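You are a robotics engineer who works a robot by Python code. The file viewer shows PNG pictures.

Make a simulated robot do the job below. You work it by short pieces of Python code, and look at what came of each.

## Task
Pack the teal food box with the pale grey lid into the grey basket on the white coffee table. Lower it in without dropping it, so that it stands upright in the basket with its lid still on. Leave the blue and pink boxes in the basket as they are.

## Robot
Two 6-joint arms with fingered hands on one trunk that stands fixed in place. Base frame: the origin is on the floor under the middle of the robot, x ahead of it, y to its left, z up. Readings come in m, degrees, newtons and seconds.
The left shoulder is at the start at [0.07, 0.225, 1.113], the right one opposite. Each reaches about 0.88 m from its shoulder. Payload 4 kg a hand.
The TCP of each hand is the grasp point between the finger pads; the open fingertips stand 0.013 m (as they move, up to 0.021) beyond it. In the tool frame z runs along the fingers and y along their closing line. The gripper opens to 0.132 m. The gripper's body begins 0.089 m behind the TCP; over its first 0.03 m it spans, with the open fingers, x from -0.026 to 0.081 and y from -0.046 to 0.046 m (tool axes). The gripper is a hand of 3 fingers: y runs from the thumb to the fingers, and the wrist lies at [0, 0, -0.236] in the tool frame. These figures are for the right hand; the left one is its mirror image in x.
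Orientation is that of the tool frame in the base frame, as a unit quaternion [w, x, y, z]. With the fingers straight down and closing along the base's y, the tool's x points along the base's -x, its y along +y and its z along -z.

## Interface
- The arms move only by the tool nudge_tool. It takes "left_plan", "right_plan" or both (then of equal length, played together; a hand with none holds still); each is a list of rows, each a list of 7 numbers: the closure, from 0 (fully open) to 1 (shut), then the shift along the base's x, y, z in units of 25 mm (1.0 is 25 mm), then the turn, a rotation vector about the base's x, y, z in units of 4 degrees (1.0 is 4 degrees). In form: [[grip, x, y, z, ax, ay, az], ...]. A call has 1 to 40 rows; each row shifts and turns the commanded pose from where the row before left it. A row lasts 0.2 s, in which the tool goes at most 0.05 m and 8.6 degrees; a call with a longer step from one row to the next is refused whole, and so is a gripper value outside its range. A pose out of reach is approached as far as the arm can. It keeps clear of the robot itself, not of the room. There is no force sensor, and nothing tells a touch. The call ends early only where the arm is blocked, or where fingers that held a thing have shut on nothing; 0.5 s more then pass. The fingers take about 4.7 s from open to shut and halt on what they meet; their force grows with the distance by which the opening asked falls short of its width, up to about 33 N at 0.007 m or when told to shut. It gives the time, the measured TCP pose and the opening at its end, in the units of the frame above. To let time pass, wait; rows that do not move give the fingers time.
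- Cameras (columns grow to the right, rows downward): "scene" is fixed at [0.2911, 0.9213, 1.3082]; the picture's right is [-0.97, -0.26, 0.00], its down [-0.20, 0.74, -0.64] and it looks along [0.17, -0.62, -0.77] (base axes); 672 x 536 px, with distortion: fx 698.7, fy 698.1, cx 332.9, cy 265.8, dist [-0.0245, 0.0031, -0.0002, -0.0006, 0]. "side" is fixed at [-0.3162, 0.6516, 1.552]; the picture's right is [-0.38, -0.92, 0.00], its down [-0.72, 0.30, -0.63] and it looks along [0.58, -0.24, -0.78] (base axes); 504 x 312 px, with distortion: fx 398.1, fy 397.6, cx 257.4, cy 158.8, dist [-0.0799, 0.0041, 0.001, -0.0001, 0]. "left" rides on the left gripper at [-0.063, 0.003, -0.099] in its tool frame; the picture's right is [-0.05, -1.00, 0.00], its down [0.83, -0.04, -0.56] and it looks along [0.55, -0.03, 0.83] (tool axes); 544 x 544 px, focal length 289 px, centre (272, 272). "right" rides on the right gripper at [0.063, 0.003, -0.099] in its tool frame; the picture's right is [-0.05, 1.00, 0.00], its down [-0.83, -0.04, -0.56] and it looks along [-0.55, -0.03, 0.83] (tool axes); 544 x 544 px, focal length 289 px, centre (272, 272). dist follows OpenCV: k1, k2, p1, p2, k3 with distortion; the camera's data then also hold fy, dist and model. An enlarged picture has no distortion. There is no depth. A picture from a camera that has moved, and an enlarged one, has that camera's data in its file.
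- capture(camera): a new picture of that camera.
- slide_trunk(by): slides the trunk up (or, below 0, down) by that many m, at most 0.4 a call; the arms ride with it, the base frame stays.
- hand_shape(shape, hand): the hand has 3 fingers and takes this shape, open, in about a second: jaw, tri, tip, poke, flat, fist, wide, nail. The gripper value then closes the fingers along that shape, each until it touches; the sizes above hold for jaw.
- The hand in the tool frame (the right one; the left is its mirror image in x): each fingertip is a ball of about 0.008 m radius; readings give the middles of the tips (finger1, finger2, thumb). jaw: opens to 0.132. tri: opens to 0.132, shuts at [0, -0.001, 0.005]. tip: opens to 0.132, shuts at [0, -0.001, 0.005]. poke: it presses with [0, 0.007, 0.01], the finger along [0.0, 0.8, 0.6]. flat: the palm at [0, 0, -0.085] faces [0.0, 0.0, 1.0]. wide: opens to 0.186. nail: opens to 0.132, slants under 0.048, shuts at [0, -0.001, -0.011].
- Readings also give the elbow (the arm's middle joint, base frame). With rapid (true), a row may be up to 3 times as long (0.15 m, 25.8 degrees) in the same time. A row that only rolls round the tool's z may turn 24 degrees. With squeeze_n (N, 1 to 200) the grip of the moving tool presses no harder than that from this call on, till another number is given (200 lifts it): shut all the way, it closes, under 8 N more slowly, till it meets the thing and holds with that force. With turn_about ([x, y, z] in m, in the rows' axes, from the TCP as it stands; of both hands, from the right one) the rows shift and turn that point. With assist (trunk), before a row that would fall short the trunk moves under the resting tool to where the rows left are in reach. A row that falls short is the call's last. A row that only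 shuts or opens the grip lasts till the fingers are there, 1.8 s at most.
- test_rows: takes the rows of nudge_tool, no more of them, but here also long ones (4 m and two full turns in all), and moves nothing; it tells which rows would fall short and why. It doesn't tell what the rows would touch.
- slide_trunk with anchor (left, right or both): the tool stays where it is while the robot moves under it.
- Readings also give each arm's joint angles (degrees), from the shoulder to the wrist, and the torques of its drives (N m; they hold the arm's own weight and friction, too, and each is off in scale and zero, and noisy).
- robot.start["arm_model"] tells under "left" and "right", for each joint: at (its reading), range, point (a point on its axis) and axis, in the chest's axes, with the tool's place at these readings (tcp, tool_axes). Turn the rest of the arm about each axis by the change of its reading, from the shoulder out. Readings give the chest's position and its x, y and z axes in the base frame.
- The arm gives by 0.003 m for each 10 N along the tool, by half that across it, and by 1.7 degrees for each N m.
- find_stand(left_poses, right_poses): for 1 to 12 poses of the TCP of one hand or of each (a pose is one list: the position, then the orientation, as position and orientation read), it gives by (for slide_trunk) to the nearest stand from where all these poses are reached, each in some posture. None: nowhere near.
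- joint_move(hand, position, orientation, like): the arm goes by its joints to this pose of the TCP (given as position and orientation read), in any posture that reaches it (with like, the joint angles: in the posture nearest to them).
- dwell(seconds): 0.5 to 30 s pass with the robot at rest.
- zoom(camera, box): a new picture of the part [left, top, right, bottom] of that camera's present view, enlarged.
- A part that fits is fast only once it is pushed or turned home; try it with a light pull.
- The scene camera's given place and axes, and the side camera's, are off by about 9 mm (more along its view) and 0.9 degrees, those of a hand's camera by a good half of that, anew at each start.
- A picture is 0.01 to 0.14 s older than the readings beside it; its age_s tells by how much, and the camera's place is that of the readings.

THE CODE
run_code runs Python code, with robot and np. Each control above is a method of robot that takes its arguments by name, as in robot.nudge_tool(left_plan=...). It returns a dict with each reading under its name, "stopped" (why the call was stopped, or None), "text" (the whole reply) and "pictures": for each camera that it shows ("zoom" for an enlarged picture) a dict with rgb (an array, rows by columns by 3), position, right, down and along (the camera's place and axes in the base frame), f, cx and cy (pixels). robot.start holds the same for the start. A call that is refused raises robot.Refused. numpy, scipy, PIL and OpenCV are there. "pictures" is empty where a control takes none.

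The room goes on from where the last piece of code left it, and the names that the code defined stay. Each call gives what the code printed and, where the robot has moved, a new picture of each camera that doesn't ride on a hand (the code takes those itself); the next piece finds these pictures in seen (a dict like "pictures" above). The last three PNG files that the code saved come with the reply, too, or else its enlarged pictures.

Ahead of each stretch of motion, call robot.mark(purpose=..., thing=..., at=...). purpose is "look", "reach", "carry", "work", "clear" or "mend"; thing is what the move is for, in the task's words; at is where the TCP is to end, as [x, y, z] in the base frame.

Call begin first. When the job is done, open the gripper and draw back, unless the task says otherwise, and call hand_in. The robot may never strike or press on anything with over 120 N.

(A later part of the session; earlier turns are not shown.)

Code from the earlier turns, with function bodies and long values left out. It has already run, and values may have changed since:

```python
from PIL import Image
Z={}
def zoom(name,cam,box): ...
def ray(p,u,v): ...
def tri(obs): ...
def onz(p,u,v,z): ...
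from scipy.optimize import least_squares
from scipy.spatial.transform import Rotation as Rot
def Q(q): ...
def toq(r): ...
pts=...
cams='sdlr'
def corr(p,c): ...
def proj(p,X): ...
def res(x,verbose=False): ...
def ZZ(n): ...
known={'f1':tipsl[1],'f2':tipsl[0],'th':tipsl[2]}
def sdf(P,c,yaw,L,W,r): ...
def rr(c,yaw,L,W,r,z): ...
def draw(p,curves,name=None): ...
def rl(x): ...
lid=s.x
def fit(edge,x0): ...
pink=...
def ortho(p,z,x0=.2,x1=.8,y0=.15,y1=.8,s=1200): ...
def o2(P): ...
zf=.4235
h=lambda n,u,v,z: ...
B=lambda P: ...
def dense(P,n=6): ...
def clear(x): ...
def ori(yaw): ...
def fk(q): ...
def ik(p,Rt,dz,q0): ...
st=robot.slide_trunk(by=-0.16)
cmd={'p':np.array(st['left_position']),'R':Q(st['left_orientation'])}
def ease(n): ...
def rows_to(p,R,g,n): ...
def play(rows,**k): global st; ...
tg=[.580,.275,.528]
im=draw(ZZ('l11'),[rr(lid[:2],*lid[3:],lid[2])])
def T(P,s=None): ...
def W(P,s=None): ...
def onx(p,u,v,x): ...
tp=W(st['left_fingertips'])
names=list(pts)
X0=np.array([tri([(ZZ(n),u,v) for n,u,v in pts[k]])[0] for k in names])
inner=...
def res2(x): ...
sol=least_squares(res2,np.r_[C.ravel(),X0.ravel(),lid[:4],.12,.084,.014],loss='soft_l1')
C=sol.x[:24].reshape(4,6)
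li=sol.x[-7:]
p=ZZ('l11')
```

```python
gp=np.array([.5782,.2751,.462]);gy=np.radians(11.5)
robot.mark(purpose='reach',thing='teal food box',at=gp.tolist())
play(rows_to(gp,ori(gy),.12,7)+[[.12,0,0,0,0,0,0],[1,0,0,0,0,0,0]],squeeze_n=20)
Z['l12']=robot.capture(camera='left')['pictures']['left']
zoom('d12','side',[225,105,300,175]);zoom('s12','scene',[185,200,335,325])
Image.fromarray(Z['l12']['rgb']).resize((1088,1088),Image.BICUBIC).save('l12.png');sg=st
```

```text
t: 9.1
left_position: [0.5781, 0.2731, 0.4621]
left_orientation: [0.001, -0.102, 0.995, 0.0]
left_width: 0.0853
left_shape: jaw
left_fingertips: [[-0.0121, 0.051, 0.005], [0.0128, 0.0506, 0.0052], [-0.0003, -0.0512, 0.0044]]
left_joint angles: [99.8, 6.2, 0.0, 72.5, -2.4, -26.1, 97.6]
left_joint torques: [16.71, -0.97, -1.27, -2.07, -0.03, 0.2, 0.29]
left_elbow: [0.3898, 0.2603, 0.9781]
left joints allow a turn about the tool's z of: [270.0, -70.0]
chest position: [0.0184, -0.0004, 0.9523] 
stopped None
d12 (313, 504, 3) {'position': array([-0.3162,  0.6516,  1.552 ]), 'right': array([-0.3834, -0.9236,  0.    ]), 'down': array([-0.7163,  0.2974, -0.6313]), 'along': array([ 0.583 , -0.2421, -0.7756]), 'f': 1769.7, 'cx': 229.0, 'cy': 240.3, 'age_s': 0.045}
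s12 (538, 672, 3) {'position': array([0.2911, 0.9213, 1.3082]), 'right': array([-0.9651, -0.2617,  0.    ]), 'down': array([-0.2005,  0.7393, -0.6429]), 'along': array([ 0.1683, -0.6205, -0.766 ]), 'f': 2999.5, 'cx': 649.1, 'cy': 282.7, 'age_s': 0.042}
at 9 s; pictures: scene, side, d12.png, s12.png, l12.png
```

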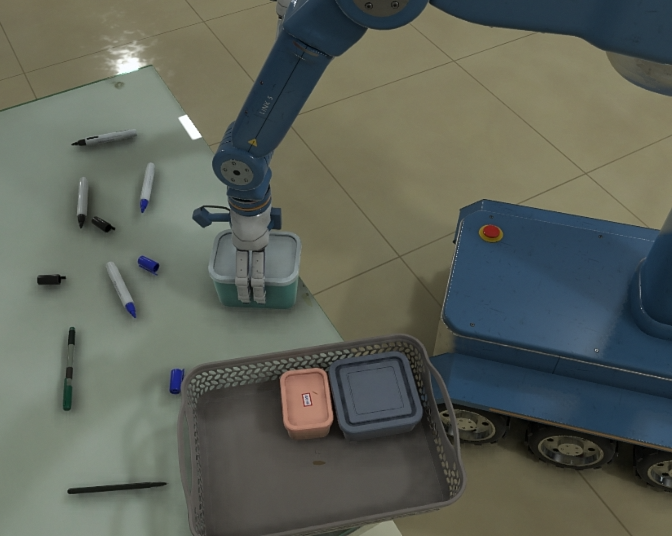

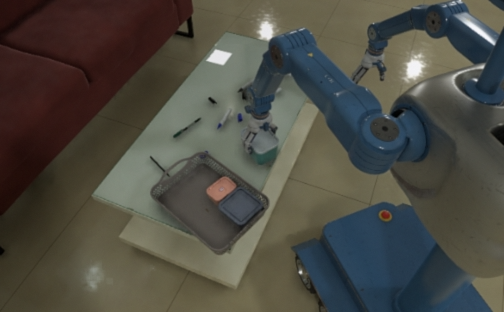

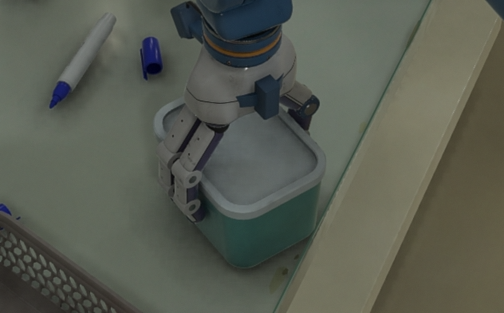

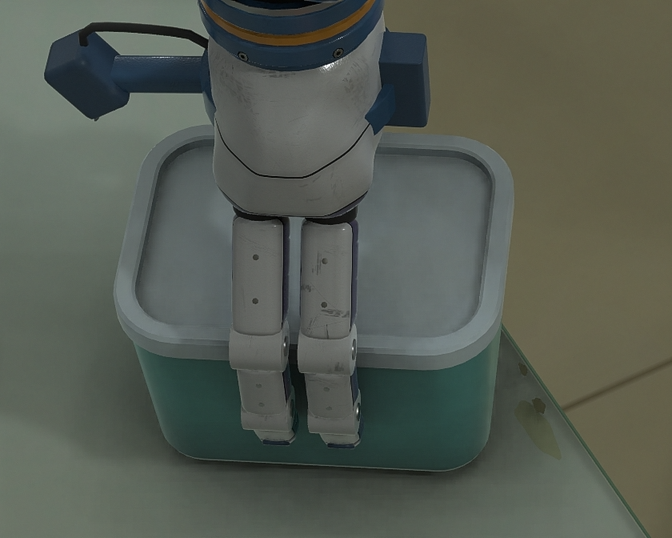

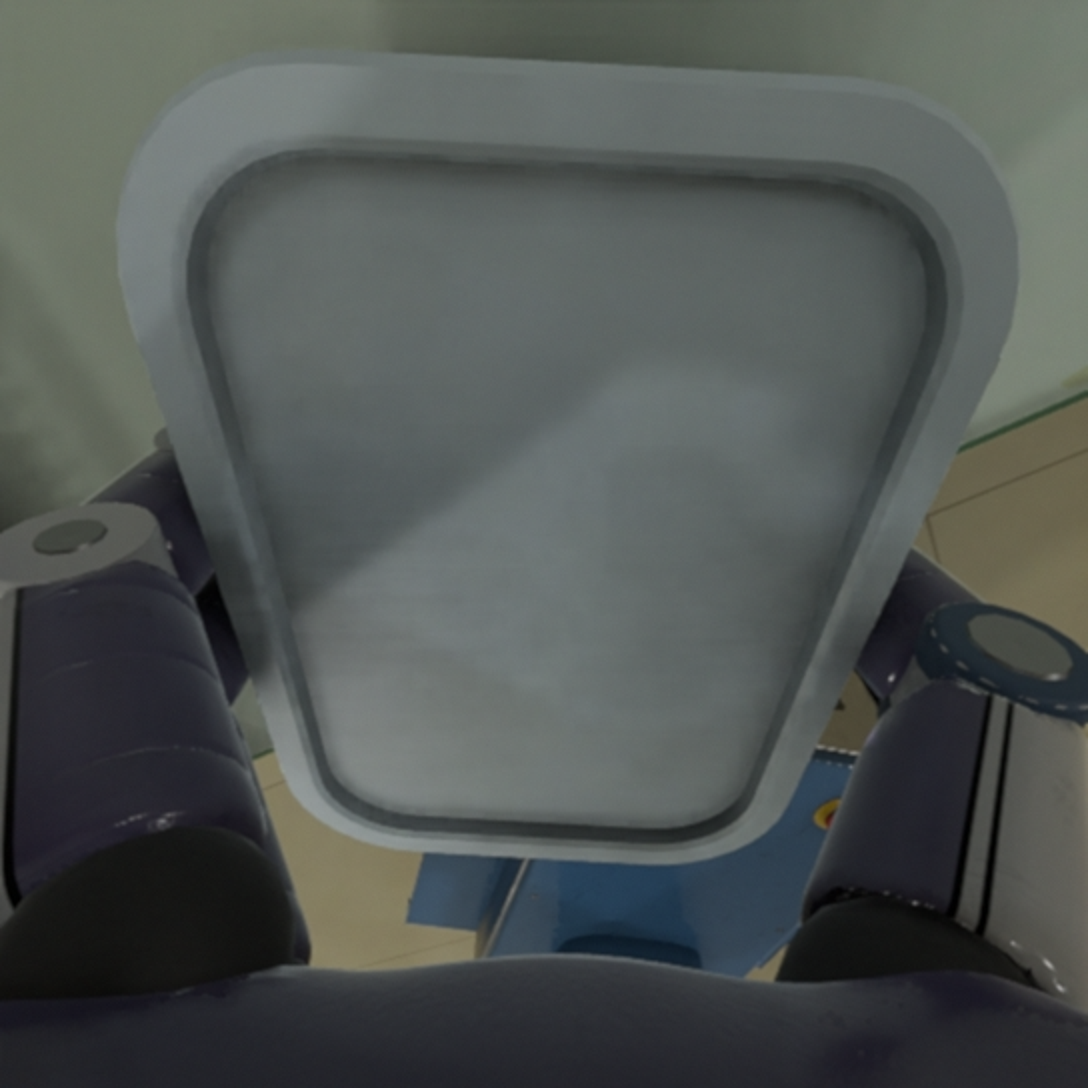

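```python
bc=h('s8',1142,866,zf);a2,b2=h('s8',320,203,.488),h('s8',1330,43,.488)
byaw=np.arctan2(*(a2-b2)[1::-1]);U=np.array([np.cos(byaw),np.sin(byaw),0]);V=np.array([-U[1],U[0],0])
pl=bc+.074*U+.033*V;pyaw=byaw-np.radians(6);print(bc,np.degrees(byaw),pl)
robot.mark(purpose='carry',thing='teal food box',at=[float(pl[0]),float(pl[1]),.464])
play(rows_to(cmd['p']+[0,0,.07],cmd['R'],1,6))
Z['l13']=robot.capture(camera='left')['pictures']['left']
zoom('d13','side',[215,90,300,175]);zoom('s13','scene',[175,170,335,320])
Image.fromarray(Z['l13']['rgb']).resize((1088,1088),Image.BICUBIC).save('l13.png')
```

```text
[0.40993881 0.51966684 0.4235    ] 26.06596982146446 [0.46191179 0.58182639 0.4235    ]
t: 10.6
left_position: [0.5769, 0.2743, 0.5343]
left_orientation: [0.002, -0.1, 0.995, 0.0]
left_width: 0.0853
left_shape: jaw
left_fingertips: [[-0.0121, 0.051, 0.005], [0.0128, 0.0506, 0.0052], [-0.0003, -0.0512, 0.0044]]
left_joint angles: [111.6, 7.1, 0.0, 82.0, -5.3, -28.2, 99.5]
left_joint torques: [15.81, -2.0, -0.93, -2.26, -0.04, 0.06, 0.32]
left_elbow: [0.3808, 0.2652, 1.0426]
left joints allow a turn about the tool's z of: [270.0, -70.0]
chest position: [0.0184, -0.0005, 0.9523] 
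stopped None
d13 (313, 504, 3) {'position': array([-0.3162,  0.6516,  1.552 ]), 'right': array([-0.3834, -0.9236,  0.    ]), 'down': array([-0.7163,  0.2974, -0.6313]), 'along': array([ 0.583 , -0.2421, -0.7756]), 'f': 1456.3, 'cx': 251.6, 'cy': 253.0, 'age_s': 0.03}
s13 (538, 672, 3) {'position': array([0.2911, 0.9213, 1.3082]), 'right': array([-0.9651, -0.2617,  0.    ]), 'down': array([-0.2005,  0.7393, -0.6429]), 'along': array([ 0.1683, -0.6205, -0.766 ]), 'f': 2497.4, 'cx': 614.6, 'cy': 343.2, 'age_s': 0.026}
at 11 s; pictures: scene, side, d13.png, s13.png, l13.png
```

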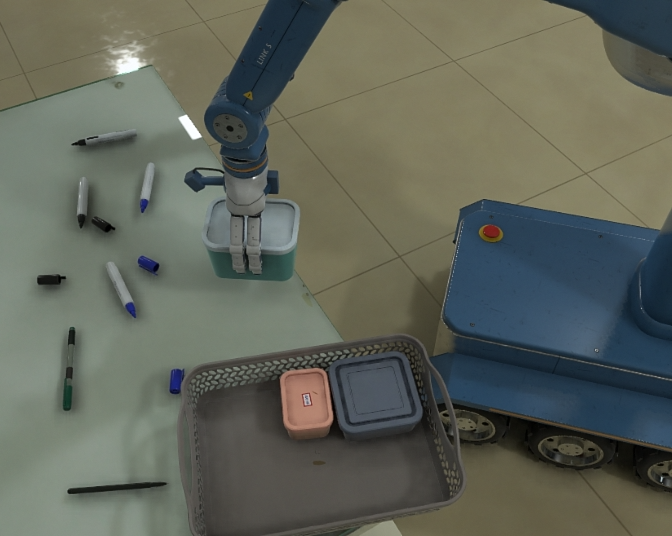

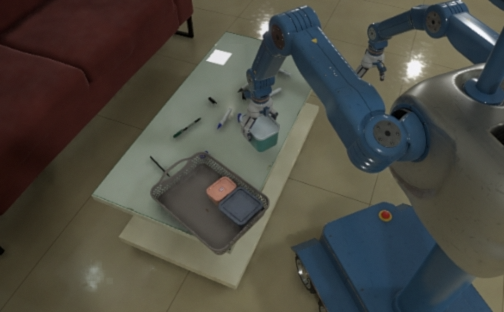

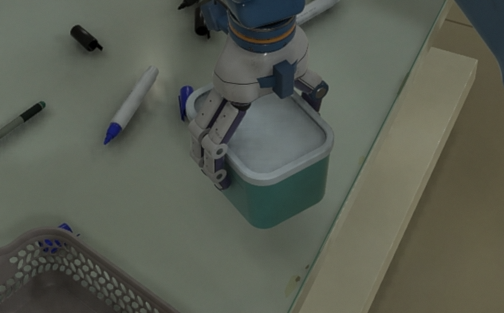

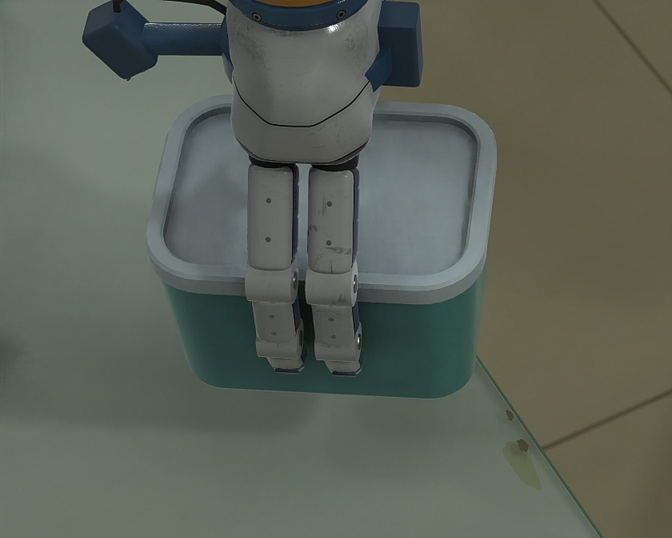

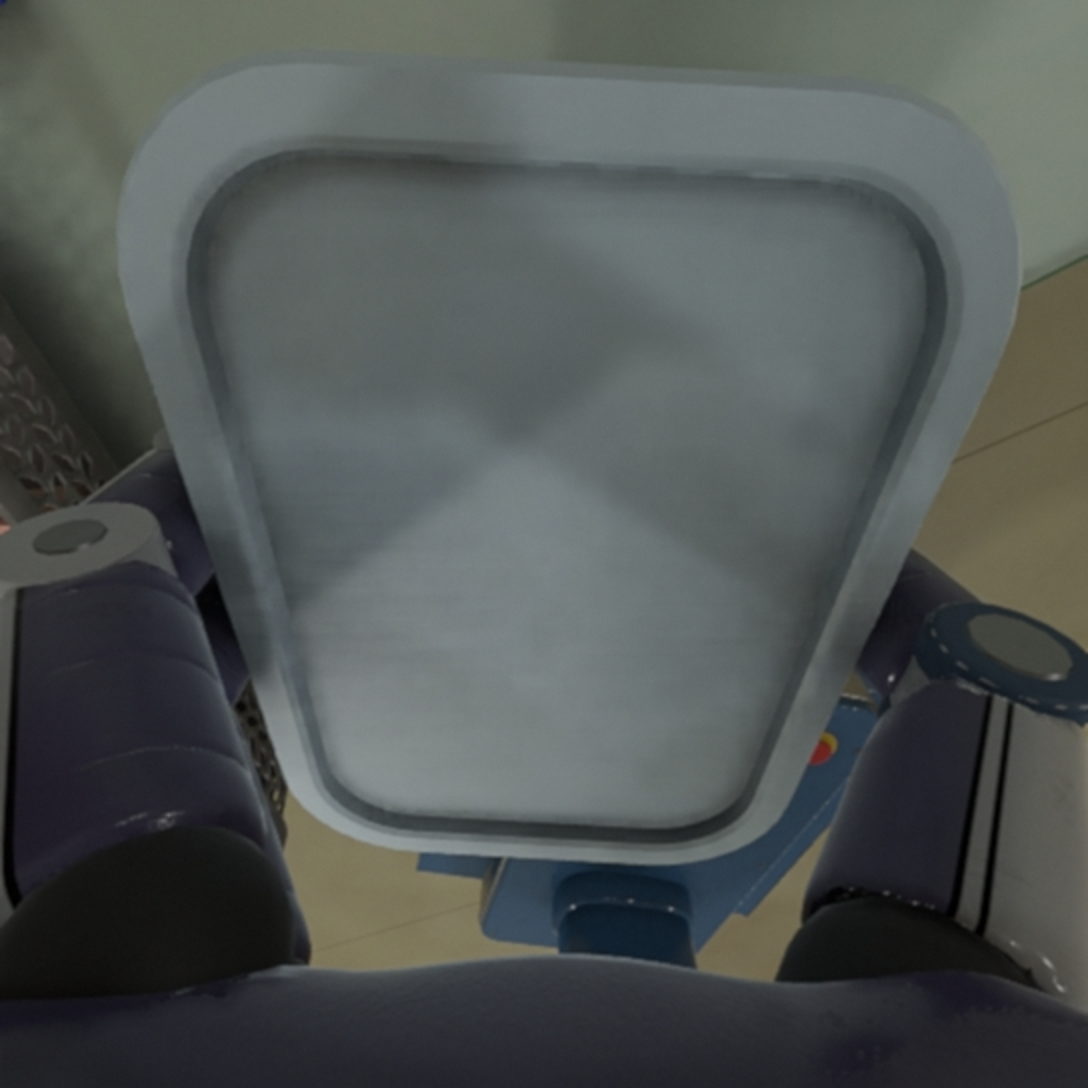

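```python
def plane_pts(n,e,c,R,dz=0):
    out=[]
    for u,v in e:
        o,d=ray(ZZ(n),u,v);o=R.inv().apply(o-c);d=R.inv().apply(d);out.append(o+d*(dz-o[2])/d[2])
    return np.array(out)
H=li[2]-.421
R0=Rot.from_euler('z',li[3])
print('ref bottom',plane_pts('s1',[(215,467),(340,473),(465,479)],li[:3],R0,-H).round(4))
print('ref outer l11',plane_pts('l11',[(u/2,v/2) for u,v in [(327,290),(370,560),(783,300),(719,560),(560,134),(540,655)]],li[:3],R0,-.002).round(4))
o13=[(u/2,v/2) for u,v in [(330,50),(560,61),(830,75),(1005,345),(950,465),(865,650),(815,755),(660,864),(550,859),(430,851),(270,735),(215,575),(160,410),(128,310)]]
def f(x):
    c=x[:3];R=Rot.from_euler('xyz',x[3:6])
    r=list(sdf(plane_pts('l13',o13,c,R,-.002),np.zeros(2),0,x[6],x[7],.022))
    r+=list(sdf(plane_pts('s13',[(225,109),(400,114),(445,116),(479,160),(473,200),(468,240),(420,274),(370,272),(205,264),(165,225),(175,185),(186,140)],c,R),np.zeros(2),0,*li[4:]))
    r+=list(plane_pts('s13',[(220,387),(320,392),(435,398)],c,R,-H)[:,1]-yb)
    return np.array(r+[x[6]-.1365,x[7]-.1007])*1000
yb=plane_pts('s1',[(215,467),(340,473),(465,479)],li[:3],R0,-H)[:,1].mean()
s=least_squares(f,[.577,.274,.574,0,0,.2,.136,.1]);print(s.x.round(4),np.degrees(s.x[3:6]).round(2),s.fun.round(1))
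Rb=Rot.from_euler('xyz',s.x[3:6]);print('lid in tool',T(s.x[:3]).round(4),'bottom in tool',T(s.x[:3]+Rb.apply([0,0,-H])).round(4))
lid_t=T(s.x[:3]);Rb_t=Q(st['left_orientation']).inv()*Rb
print((ori(0)*Rb_t).as_euler('xyz',degrees=True))
```

```text
ref bottom [[ 0.0435  0.0427 -0.0812]
 [-0.0005  0.0424 -0.0812]
 [-0.0444  0.042  -0.0812]]
ref outer l11 [[ 0.038   0.0502 -0.002 ]
 [-0.0344  0.0499 -0.002 ]
 [ 0.04   -0.0504 -0.002 ]
 [-0.0303 -0.0507 -0.002 ]
 [ 0.068   0.0006 -0.002 ]
 [-0.0699 -0.0005 -0.002 ]]
[ 0.577   0.2741  0.5754 -0.0337  0.0117  0.2012  0.1368  0.1017] [-1.93  0.67 11.53] [-0.1  0.1  0.2  0.3  0.5  0.8  0.7 -0.1  0.5  0.1 -0.7 -0.   0.3  0.2
 -2.  -0.8 -0.9  0.3 -0.   0.   0.1  0.2 -0.3  0.6  0.2 -0.1 -0.7 -0.4
 -0.   0.3  1. ]
lid in tool [-0.0003 -0.0003 -0.0411] bottom in tool [ 0.001  -0.003   0.0401]
[-1.90684733  0.89653781  0.05208762]
at 11 s; pictures: none, as the robot has not moved
```

```python
bot_t=np.array([.0008,-.0027,.0405])
Rp=Rot.from_euler('z',pyaw)*Rot.from_euler('xyz',[-1.7,.6,0],degrees=True).inv()*ori(0)
pp=pl-Rp.apply(bot_t);print(pp)
p0=cmd['p'].copy();p3=pp+[0,0,.075]
p1=p0+[-.005,.015,.075];p2=p3+[.005,-.015,.065]
n=14;t=ease(n)[:,None]
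path=(1-t)**3*p0+3*(1-t)**2*t*p1+3*(1-t)*t*t*p2+t**3*p3
print([B(P-[0,0,.041]).round(3).tolist() for P in path], np.linalg.norm(np.diff(path,axis=0),axis=1).max())
n=16;t=ease(n)[:,None]
path=(1-t)**3*p0+3*(1-t)**2*t*p1+3*(1-t)*t*t*p2+t**3*p3
w=np.degrees((Rp*cmd['R'].inv()).as_rotvec())/4
rows=[[1.0]+(d/.025).tolist()+(w*s_).tolist() for d,s_ in zip(np.diff(path,axis=0),np.diff(t[:,0]))]
print(robot.test_rows(left_plan=rows+[[1,0,0,-3,0,0,0]])['text'])
```

```text
[0.46175115 0.58336161 0.46406843]
[[0.044, -0.294, 0.491], [0.044, -0.293, 0.494], [0.044, -0.288, 0.503], [0.045, -0.277, 0.514], [0.047, -0.256, 0.526], [0.051, -0.222, 0.537], [0.055, -0.179, 0.544], [0.059, -0.13, 0.547], [0.064, -0.08, 0.545], [0.068, -0.037, 0.539], [0.071, -0.004, 0.529], [0.073, 0.018, 0.518], [0.074, 0.029, 0.508], [0.074, 0.034, 0.501], [0.074, 0.034, 0.498]] 0.049472342872916325
every row is in reach
left fingertips at the last pose, as now bent (base frame): [[0.455, 0.634, 0.462], [0.433, 0.625, 0.461], [0.478, 0.534, 0.459]]
at 11 s; pictures: scene, side
```

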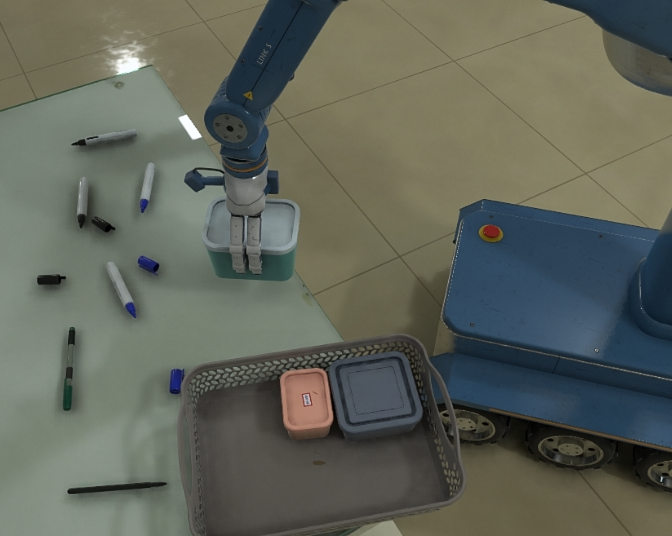

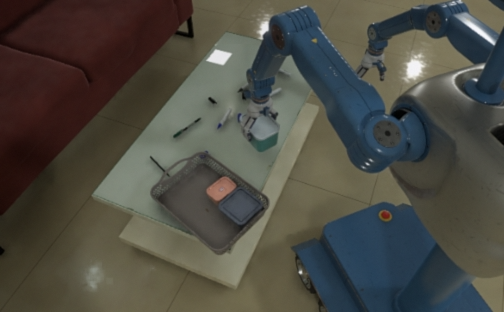

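```python
robot.mark(purpose='carry',thing='teal food box',at=pp.tolist())
play(rows);print('cmd',cmd['p'])
Z['l14']=robot.capture(camera='left')['pictures']['left']
zoom('d14','side',[135,130,275,260]);zoom('s14','scene',[150,340,395,536])
Rm=rr(bc[:2],byaw,.328,.242,.03,.488);Fl=rr(bc[:2],byaw,.292,.21,.02,zf);Pk=rr(pink[:2]+[-.002,0],*pink[3:],pink[2])
now=W(bot_t);Ft=rr(now[:2],pyaw,.122,.087,.017,zf);Lt=rr(W(lid_t)[:2],pyaw,.136,.101,.022,W(lid_t)[2])
print(B(now))
draw(ZZ('d14'),[Rm,Ft,Lt],'d14.png');draw(ZZ('s14'),[Rm,Ft,Lt],'s14.png')
Image.fromarray(draw(ZZ('l14'),[Rm,Fl,Pk,Ft])).resize((1088,1088),Image.BICUBIC).save('l14.png')
```

```text
t: 14.3
left_position: [0.4615, 0.5831, 0.5395]
left_orientation: [0.004, -0.173, 0.985, 0.013]
left_width: 0.0853
left_shape: jaw
left_fingertips: [[-0.0121, 0.051, 0.005], [0.0128, 0.0506, 0.0052], [-0.0003, -0.0512, 0.0044]]
left_joint angles: [119.4, 55.1, 0.0, 76.2, -41.7, -37.1, 93.1]
left_joint torques: [10.03, -9.5, -1.11, -2.36, 0.01, 0.09, 0.32]
left_elbow: [0.2442, 0.489, 1.0164]
left joints allow a turn about the tool's z of: [260.0, -80.0]
chest position: [0.0183, -0.0005, 0.9523] 
stopped None
cmd [0.46175115 0.58336161 0.53906843]
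d14 (313, 504, 3) {'position': array([-0.3162,  0.6516,  1.552 ]), 'right': array([-0.3834, -0.9236,  0.    ]), 'down': array([-0.7163,  0.2974, -0.6313]), 'along': array([ 0.583 , -0.2421, -0.7756]), 'f': 945.3, 'cx': 378.0, 'cy': 69.1, 'age_s': 0.048}
s14 (538, 672, 3) {'position': array([0.2911, 0.9213, 1.3082]), 'right': array([-0.9651, -0.2617,  0.    ]), 'down': array([-0.2005,  0.7393, -0.6429]), 'along': array([ 0.1683, -0.6205, -0.766 ]), 'f': 1901.2, 'cx': 500.9, 'cy': -202.3, 'age_s': 0.045}
[0.0737 0.0326 0.4989]
at 14 s; pictures: scene, side, d14.png, s14.png, l14.png
```

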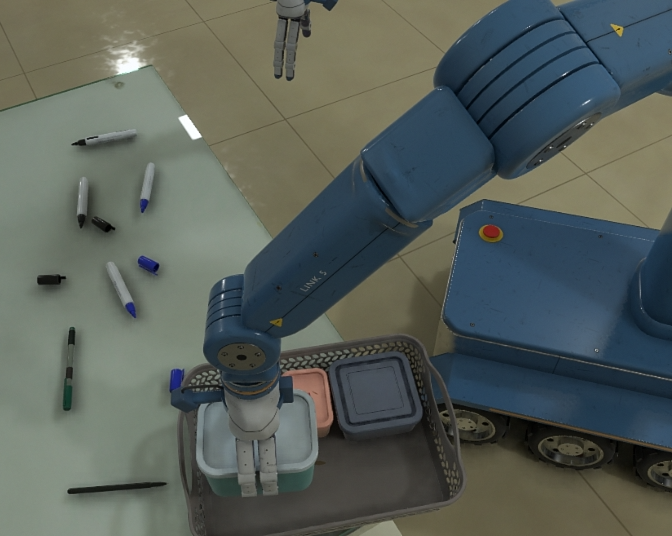

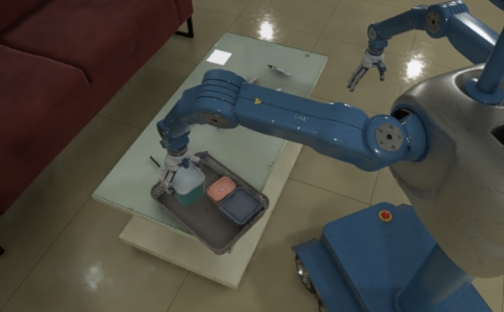

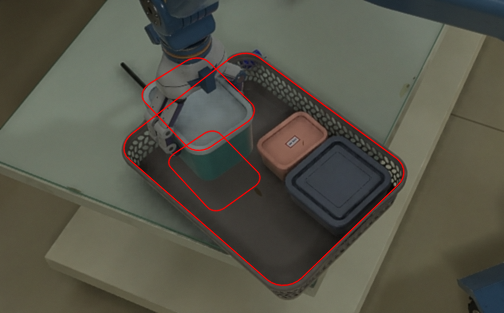

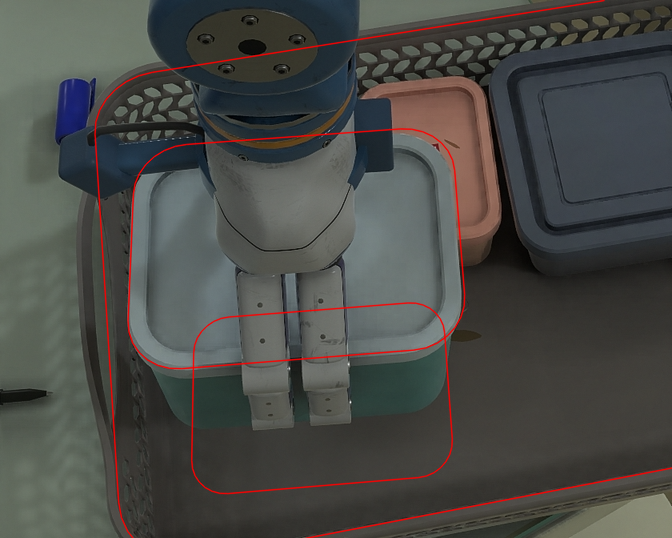

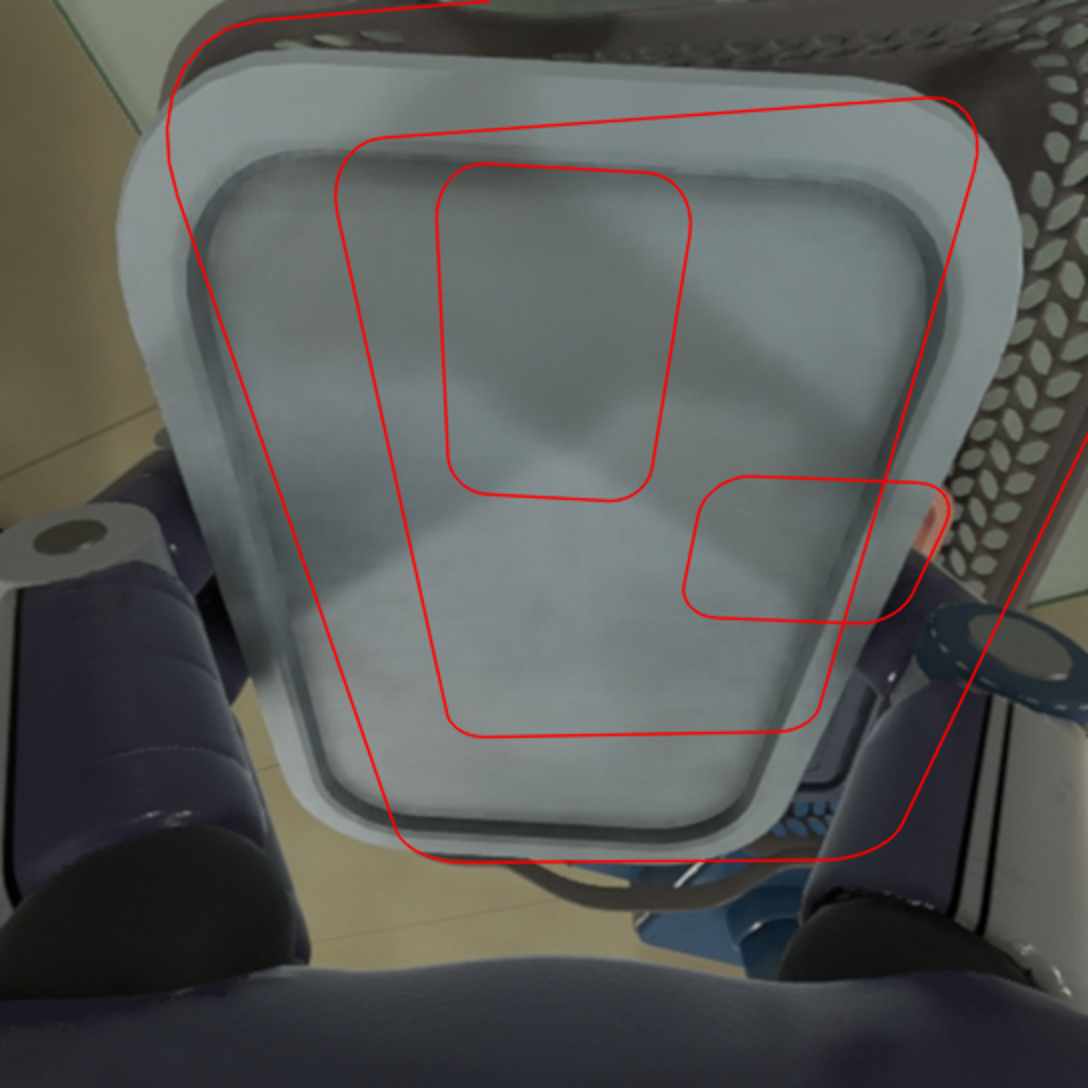

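```python
tg=np.array([pp[0],pp[1],.463])
robot.mark(purpose='carry',thing='teal food box',at=tg.tolist())
dz=np.array([3,8,12,13,12,10,7,5,3,2,1.0]);dz*=(cmd['p'][2]-tg[2])/dz.sum()
play([[1,0,0,-d/.025,0,0,0] for d in dz]);print('cmd',cmd['p'])
Z['l15']=robot.capture(camera='left')['pictures']['left']
zoom('d15','side',[140,140,250,235]);zoom('s15','scene',[165,375,365,536])
Image.fromarray(Z['l15']['rgb']).resize((1088,1088),Image.BICUBIC).save('l15.png')
```

```text
t: 16.6
left_position: [0.4599, 0.5821, 0.4642]
left_orientation: [0.003, -0.174, 0.985, 0.013]
left_width: 0.0853
left_shape: jaw
left_fingertips: [[-0.0121, 0.051, 0.005], [0.0128, 0.0506, 0.0052], [-0.0003, -0.0512, 0.0044]]
left_joint angles: [100.5, 47.2, 0.0, 66.0, -15.6, -30.2, 76.6]
left_joint torques: [10.38, -4.4, -1.17, -2.01, 0.02, 0.17, 0.33]
left_elbow: [0.2905, 0.4636, 0.9637]
left joints allow a turn about the tool's z of: [240.0, -90.0]
chest position: [0.0182, -0.0005, 0.9523] 
stopped None
cmd [0.46175115 0.58336161 0.463     ]
d15 (313, 504, 3) {'position': array([-0.3162,  0.6516,  1.552 ]), 'right': array([-0.3834, -0.9236,  0.    ]), 'down': array([-0.7163,  0.2974, -0.6313]), 'along': array([ 0.583 , -0.2421, -0.7756]), 'f': 1296.2, 'cx': 456.9, 'cy': 61.9, 'age_s': 0.033}
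s15 (538, 672, 3) {'position': array([0.2911, 0.9213, 1.3082]), 'right': array([-0.9651, -0.2617,  0.    ]), 'down': array([-0.2005,  0.7393, -0.6429]), 'along': array([ 0.1683, -0.6205, -0.766 ]), 'f': 2312.6, 'cx': 561.6, 'cy': -362.1, 'age_s': 0.03}
at 17 s; pictures: scene, side, d15.png, s15.png, l15.png
```

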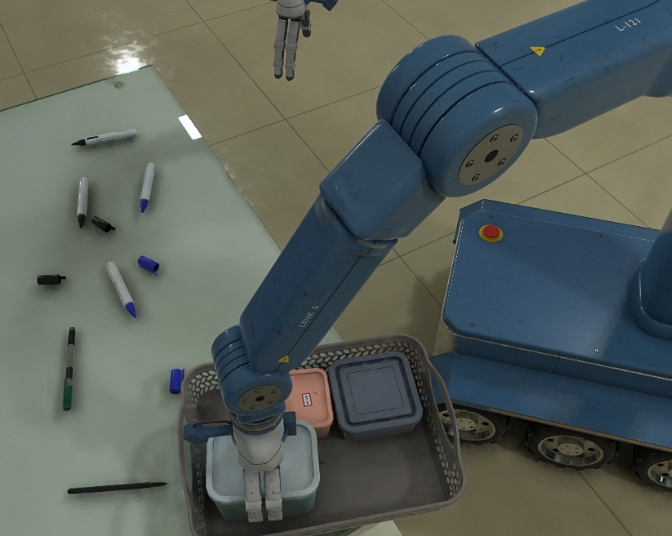

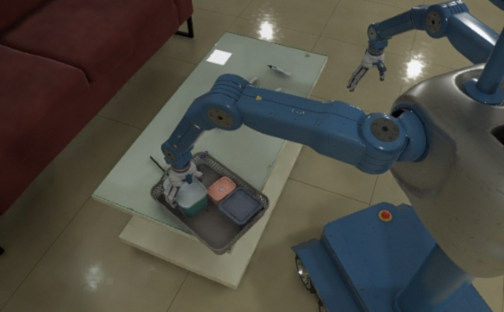

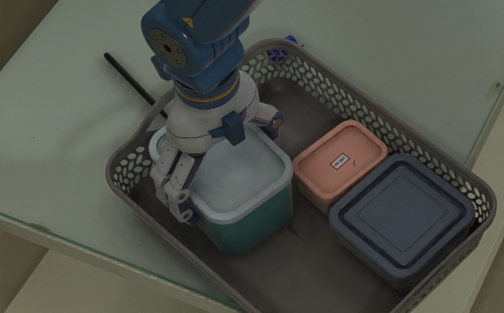

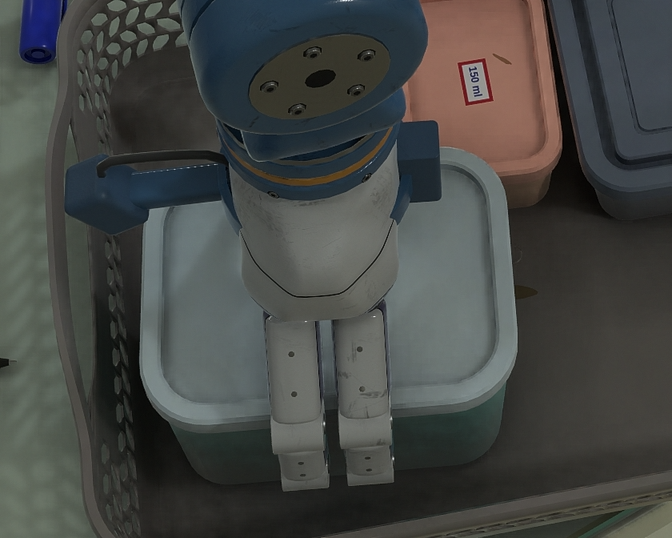

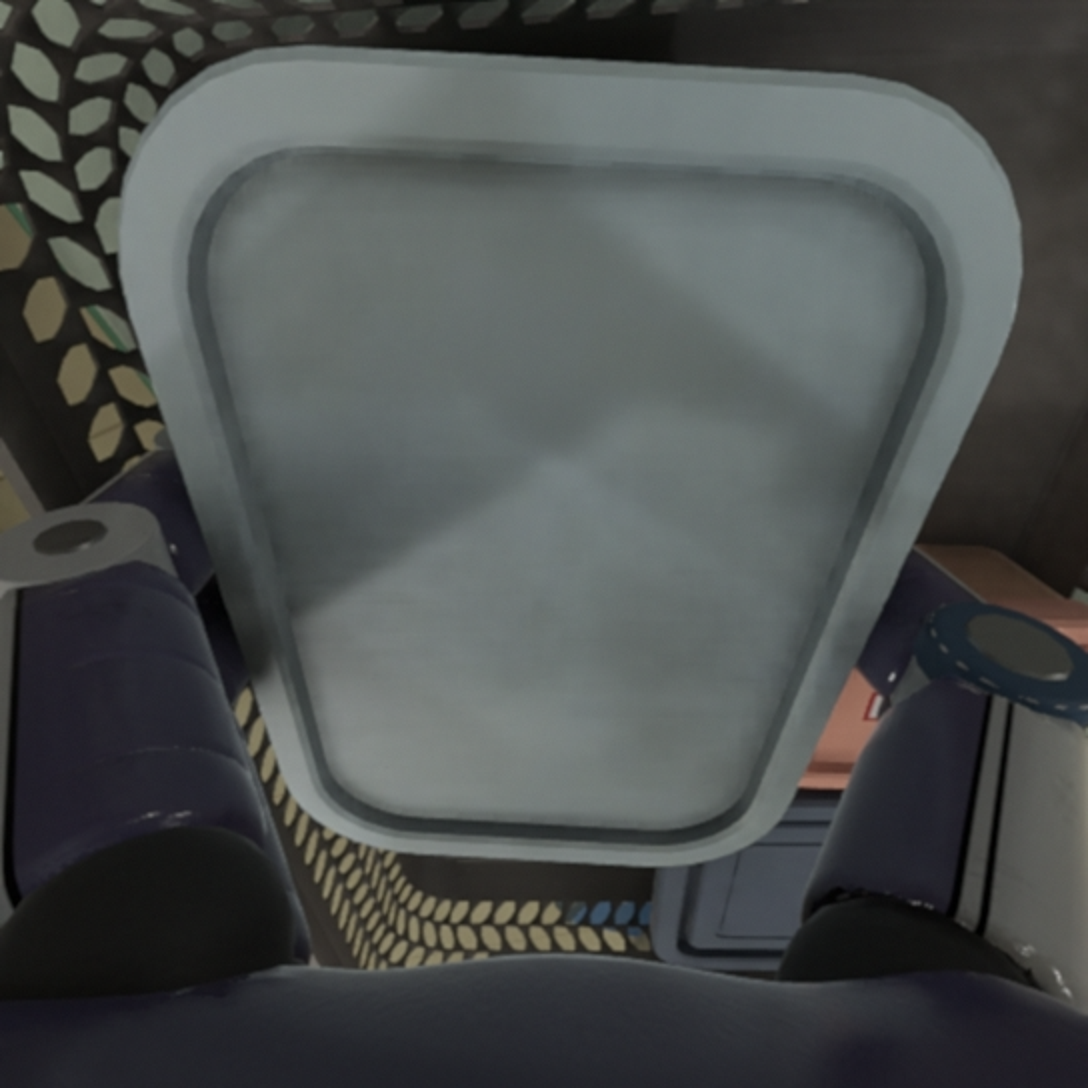

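```python
up=cmd['p']+[0,0,.16]
robot.mark(purpose='clear',thing='teal food box',at=up.tolist())
play([[.12,0,0,0,0,0,0]])
Z['l16']=robot.capture(camera='left')['pictures']['left']
zoom('d16','side',[140,140,250,235]);zoom('s16','scene',[165,375,365,536])
Image.fromarray(Z['l16']['rgb']).resize((1088,1088),Image.BICUBIC).save('l16.png')
```

```text
t: 18.0
left_position: [0.4599, 0.5818, 0.464]
left_orientation: [0.004, -0.174, 0.985, 0.012]
left_width: 0.1158
left_shape: jaw
left_fingertips: [[-0.0121, 0.0661, 0.005], [0.012, 0.0661, 0.0053], [0.0003, -0.0674, 0.0042]]
left_joint angles: [100.5, 47.2, 0.0, 66.1, -15.6, -30.1, 76.6]
left_joint torques: [11.49, -3.58, -1.11, -2.33, -0.05, 0.14, 0.33]
left_elbow: [0.2905, 0.4636, 0.9637]
left joints allow a turn about the tool's z of: [240.0, -90.0]
chest position: [0.0182, -0.0005, 0.9523] 
stopped None
d16 (313, 504, 3) {'position': array([-0.3162,  0.6516,  1.552 ]), 'right': array([-0.3834, -0.9236,  0.    ]), 'down': array([-0.7163,  0.2974, -0.6313]), 'along': array([ 0.583 , -0.2421, -0.7756]), 'f': 1296.2, 'cx': 456.9, 'cy': 61.9, 'age_s': 0.034}
s16 (538, 672, 3) {'position': array([0.2911, 0.9213, 1.3082]), 'right': array([-0.9651, -0.2617,  0.    ]), 'down': array([-0.2005,  0.7393, -0.6429]), 'along': array([ 0.1683, -0.6205, -0.766 ]), 'f': 2312.6, 'cx': 561.6, 'cy': -362.1, 'age_s': 0.031}
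at 18 s; pictures: scene, side, d16.png, s16.png, l16.png
```

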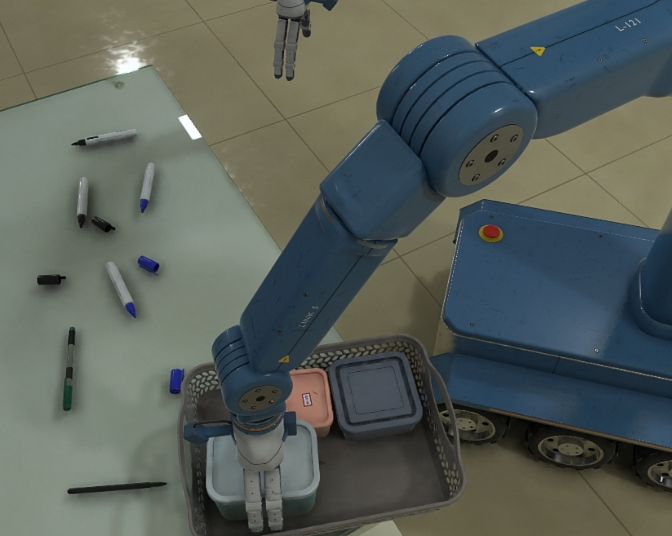

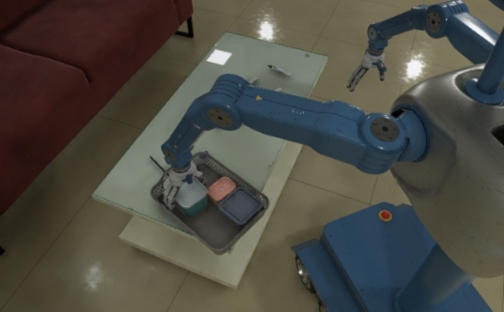

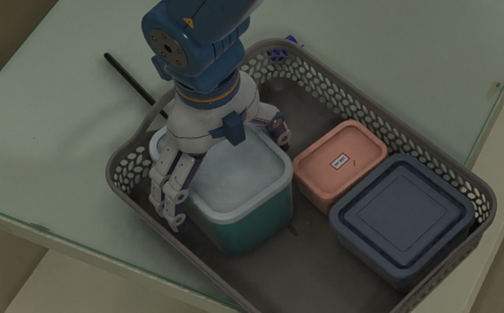

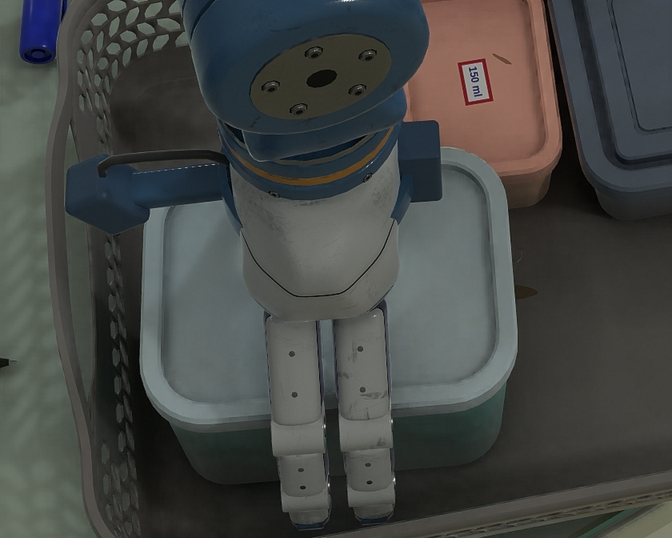

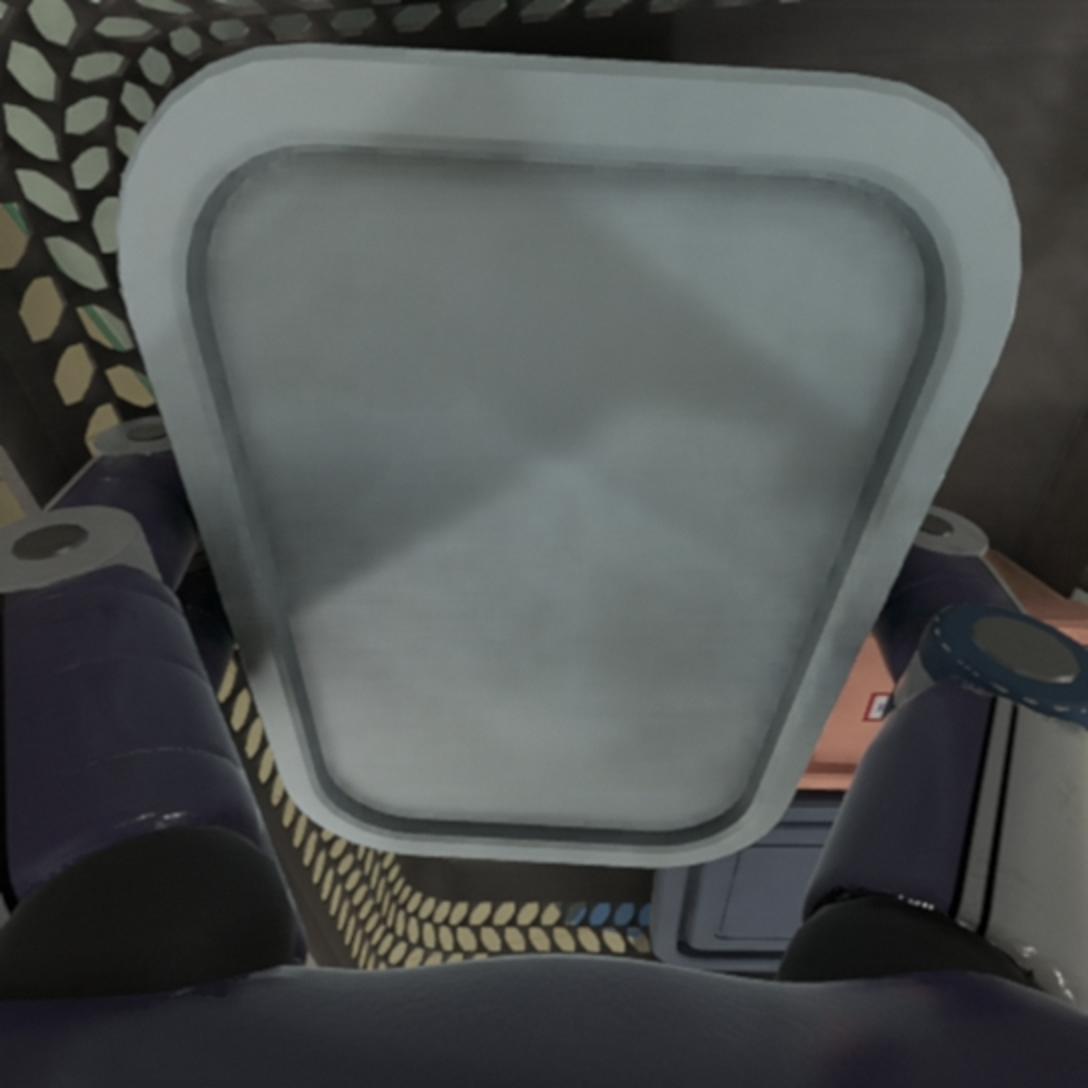

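```python
up=cmd['p']+[0,0,.18]
robot.mark(purpose='clear',thing='teal food box',at=up.tolist())
rows=rows_to(up,cmd['R'],.12,10)
for r in rows[5:]:r[0]=0.0
play(rows)
Z['l17']=robot.capture(camera='left')['pictures']['left']
zoom('d17','side',[140,140,280,262]);zoom('s17','scene',[165,300,480,536])
Image.fromarray(Z['l17']['rgb']).resize((1088,1088),Image.BICUBIC).save('l17.png')
```

```text
t: 20.5
left_position: [0.4609, 0.5826, 0.6436]
left_orientation: [0.004, -0.174, 0.985, 0.014]
left_width: 0.1313
left_shape: jaw
left_fingertips: [[-0.012, 0.0748, 0.0051], [0.012, 0.0739, 0.0055], [-0.0002, -0.075, 0.0042]]
left_joint angles: [144.8, 65.1, 0.0, 83.8, -63.3, -56.1, 104.4]
left_joint torques: [8.52, -15.94, -1.07, -1.17, -0.1, 0.05, 0.33]
left_elbow: [0.174, 0.5194, 1.0464]
left joints allow a turn about the tool's z of: [270.0, -70.0]
chest position: [0.0184, -0.0005, 0.9523] 
stopped None
d17 (313, 504, 3) {'position': array([-0.3162,  0.6516,  1.552 ]), 'right': array([-0.3834, -0.9236,  0.    ]), 'down': array([-0.7163,  0.2974, -0.6313]), 'along': array([ 0.583 , -0.2421, -0.7756]), 'f': 1007.6, 'cx': 373.5, 'cy': 48.1, 'age_s': 0.019}
s17 (538, 672, 3) {'position': array([0.2911, 0.9213, 1.3082]), 'right': array([-0.9651, -0.2617,  0.    ]), 'down': array([-0.2005,  0.7393, -0.6429]), 'along': array([ 0.1683, -0.6205, -0.766 ]), 'f': 1483.1, 'cx': 357.8, 'cy': -45.5, 'age_s': 0.015}
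at 20 s; pictures: scene, side, d17.png, s17.png, l17.png
```

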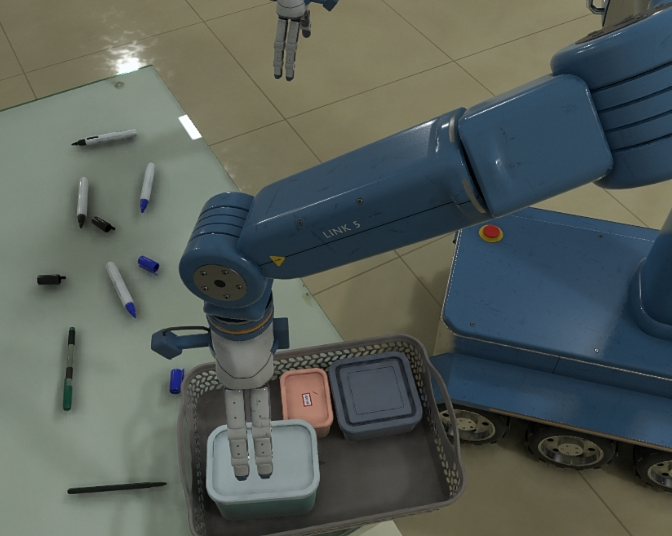

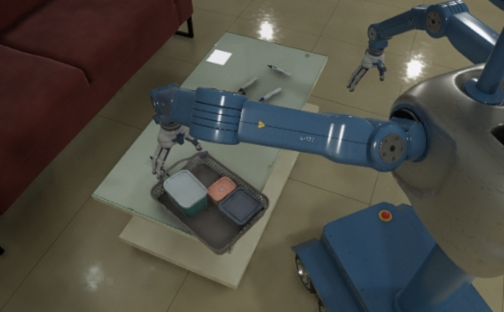

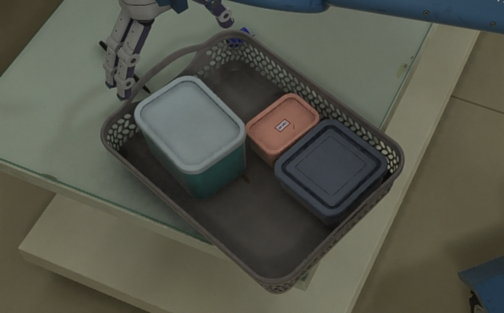

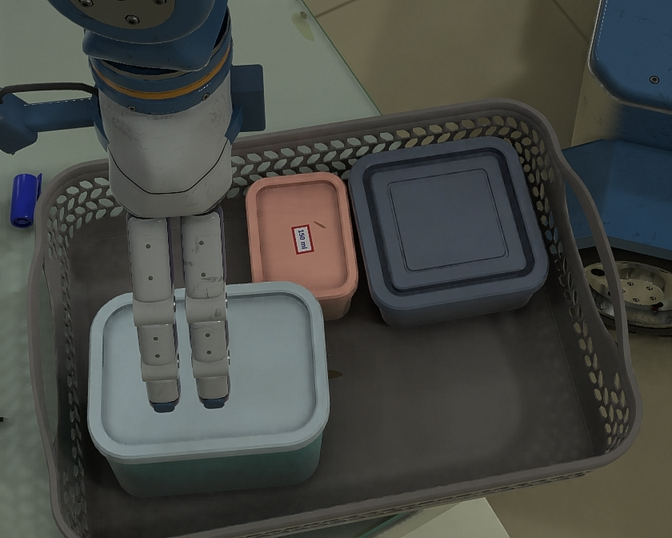

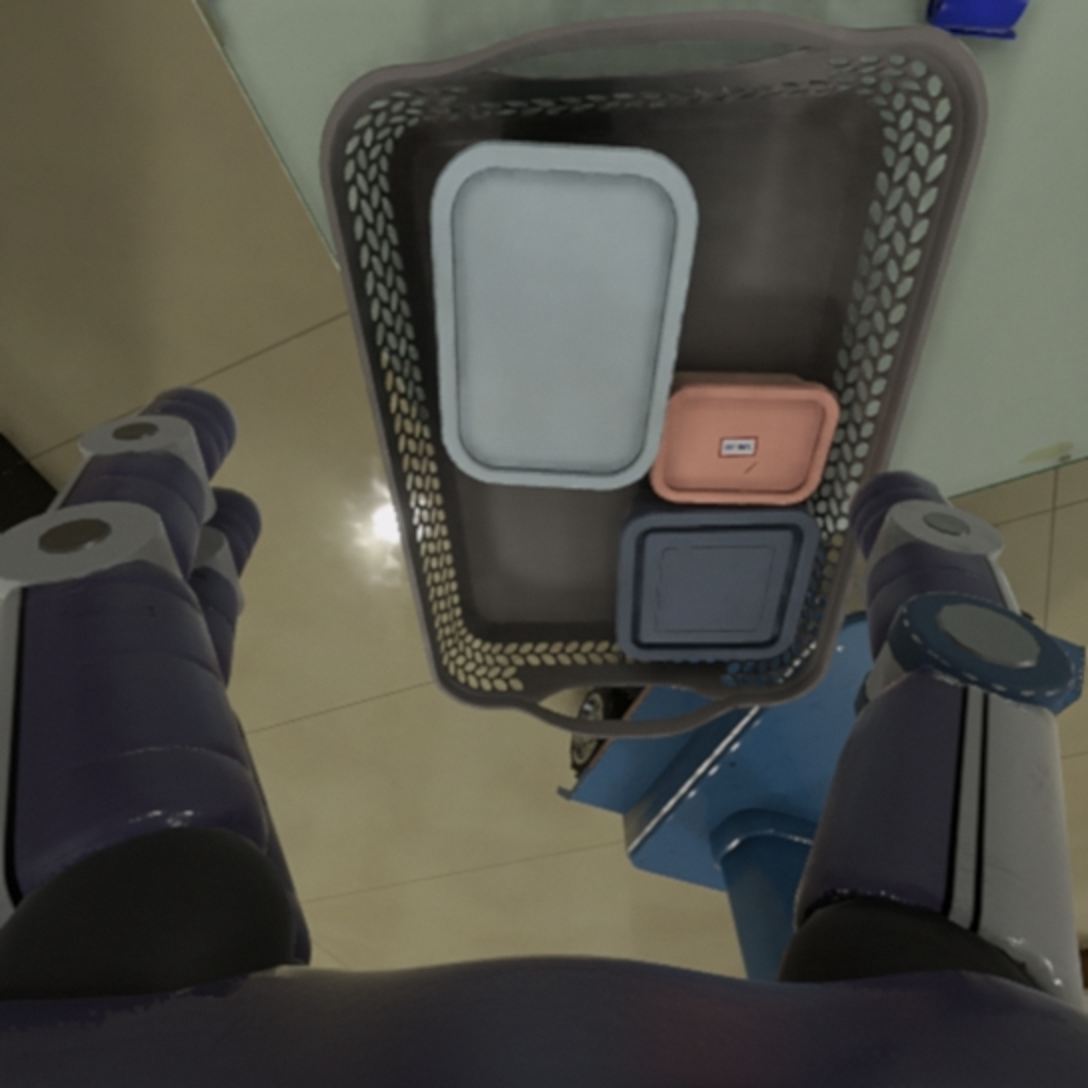

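Request:
hand_in()

```text
Handed in.
```

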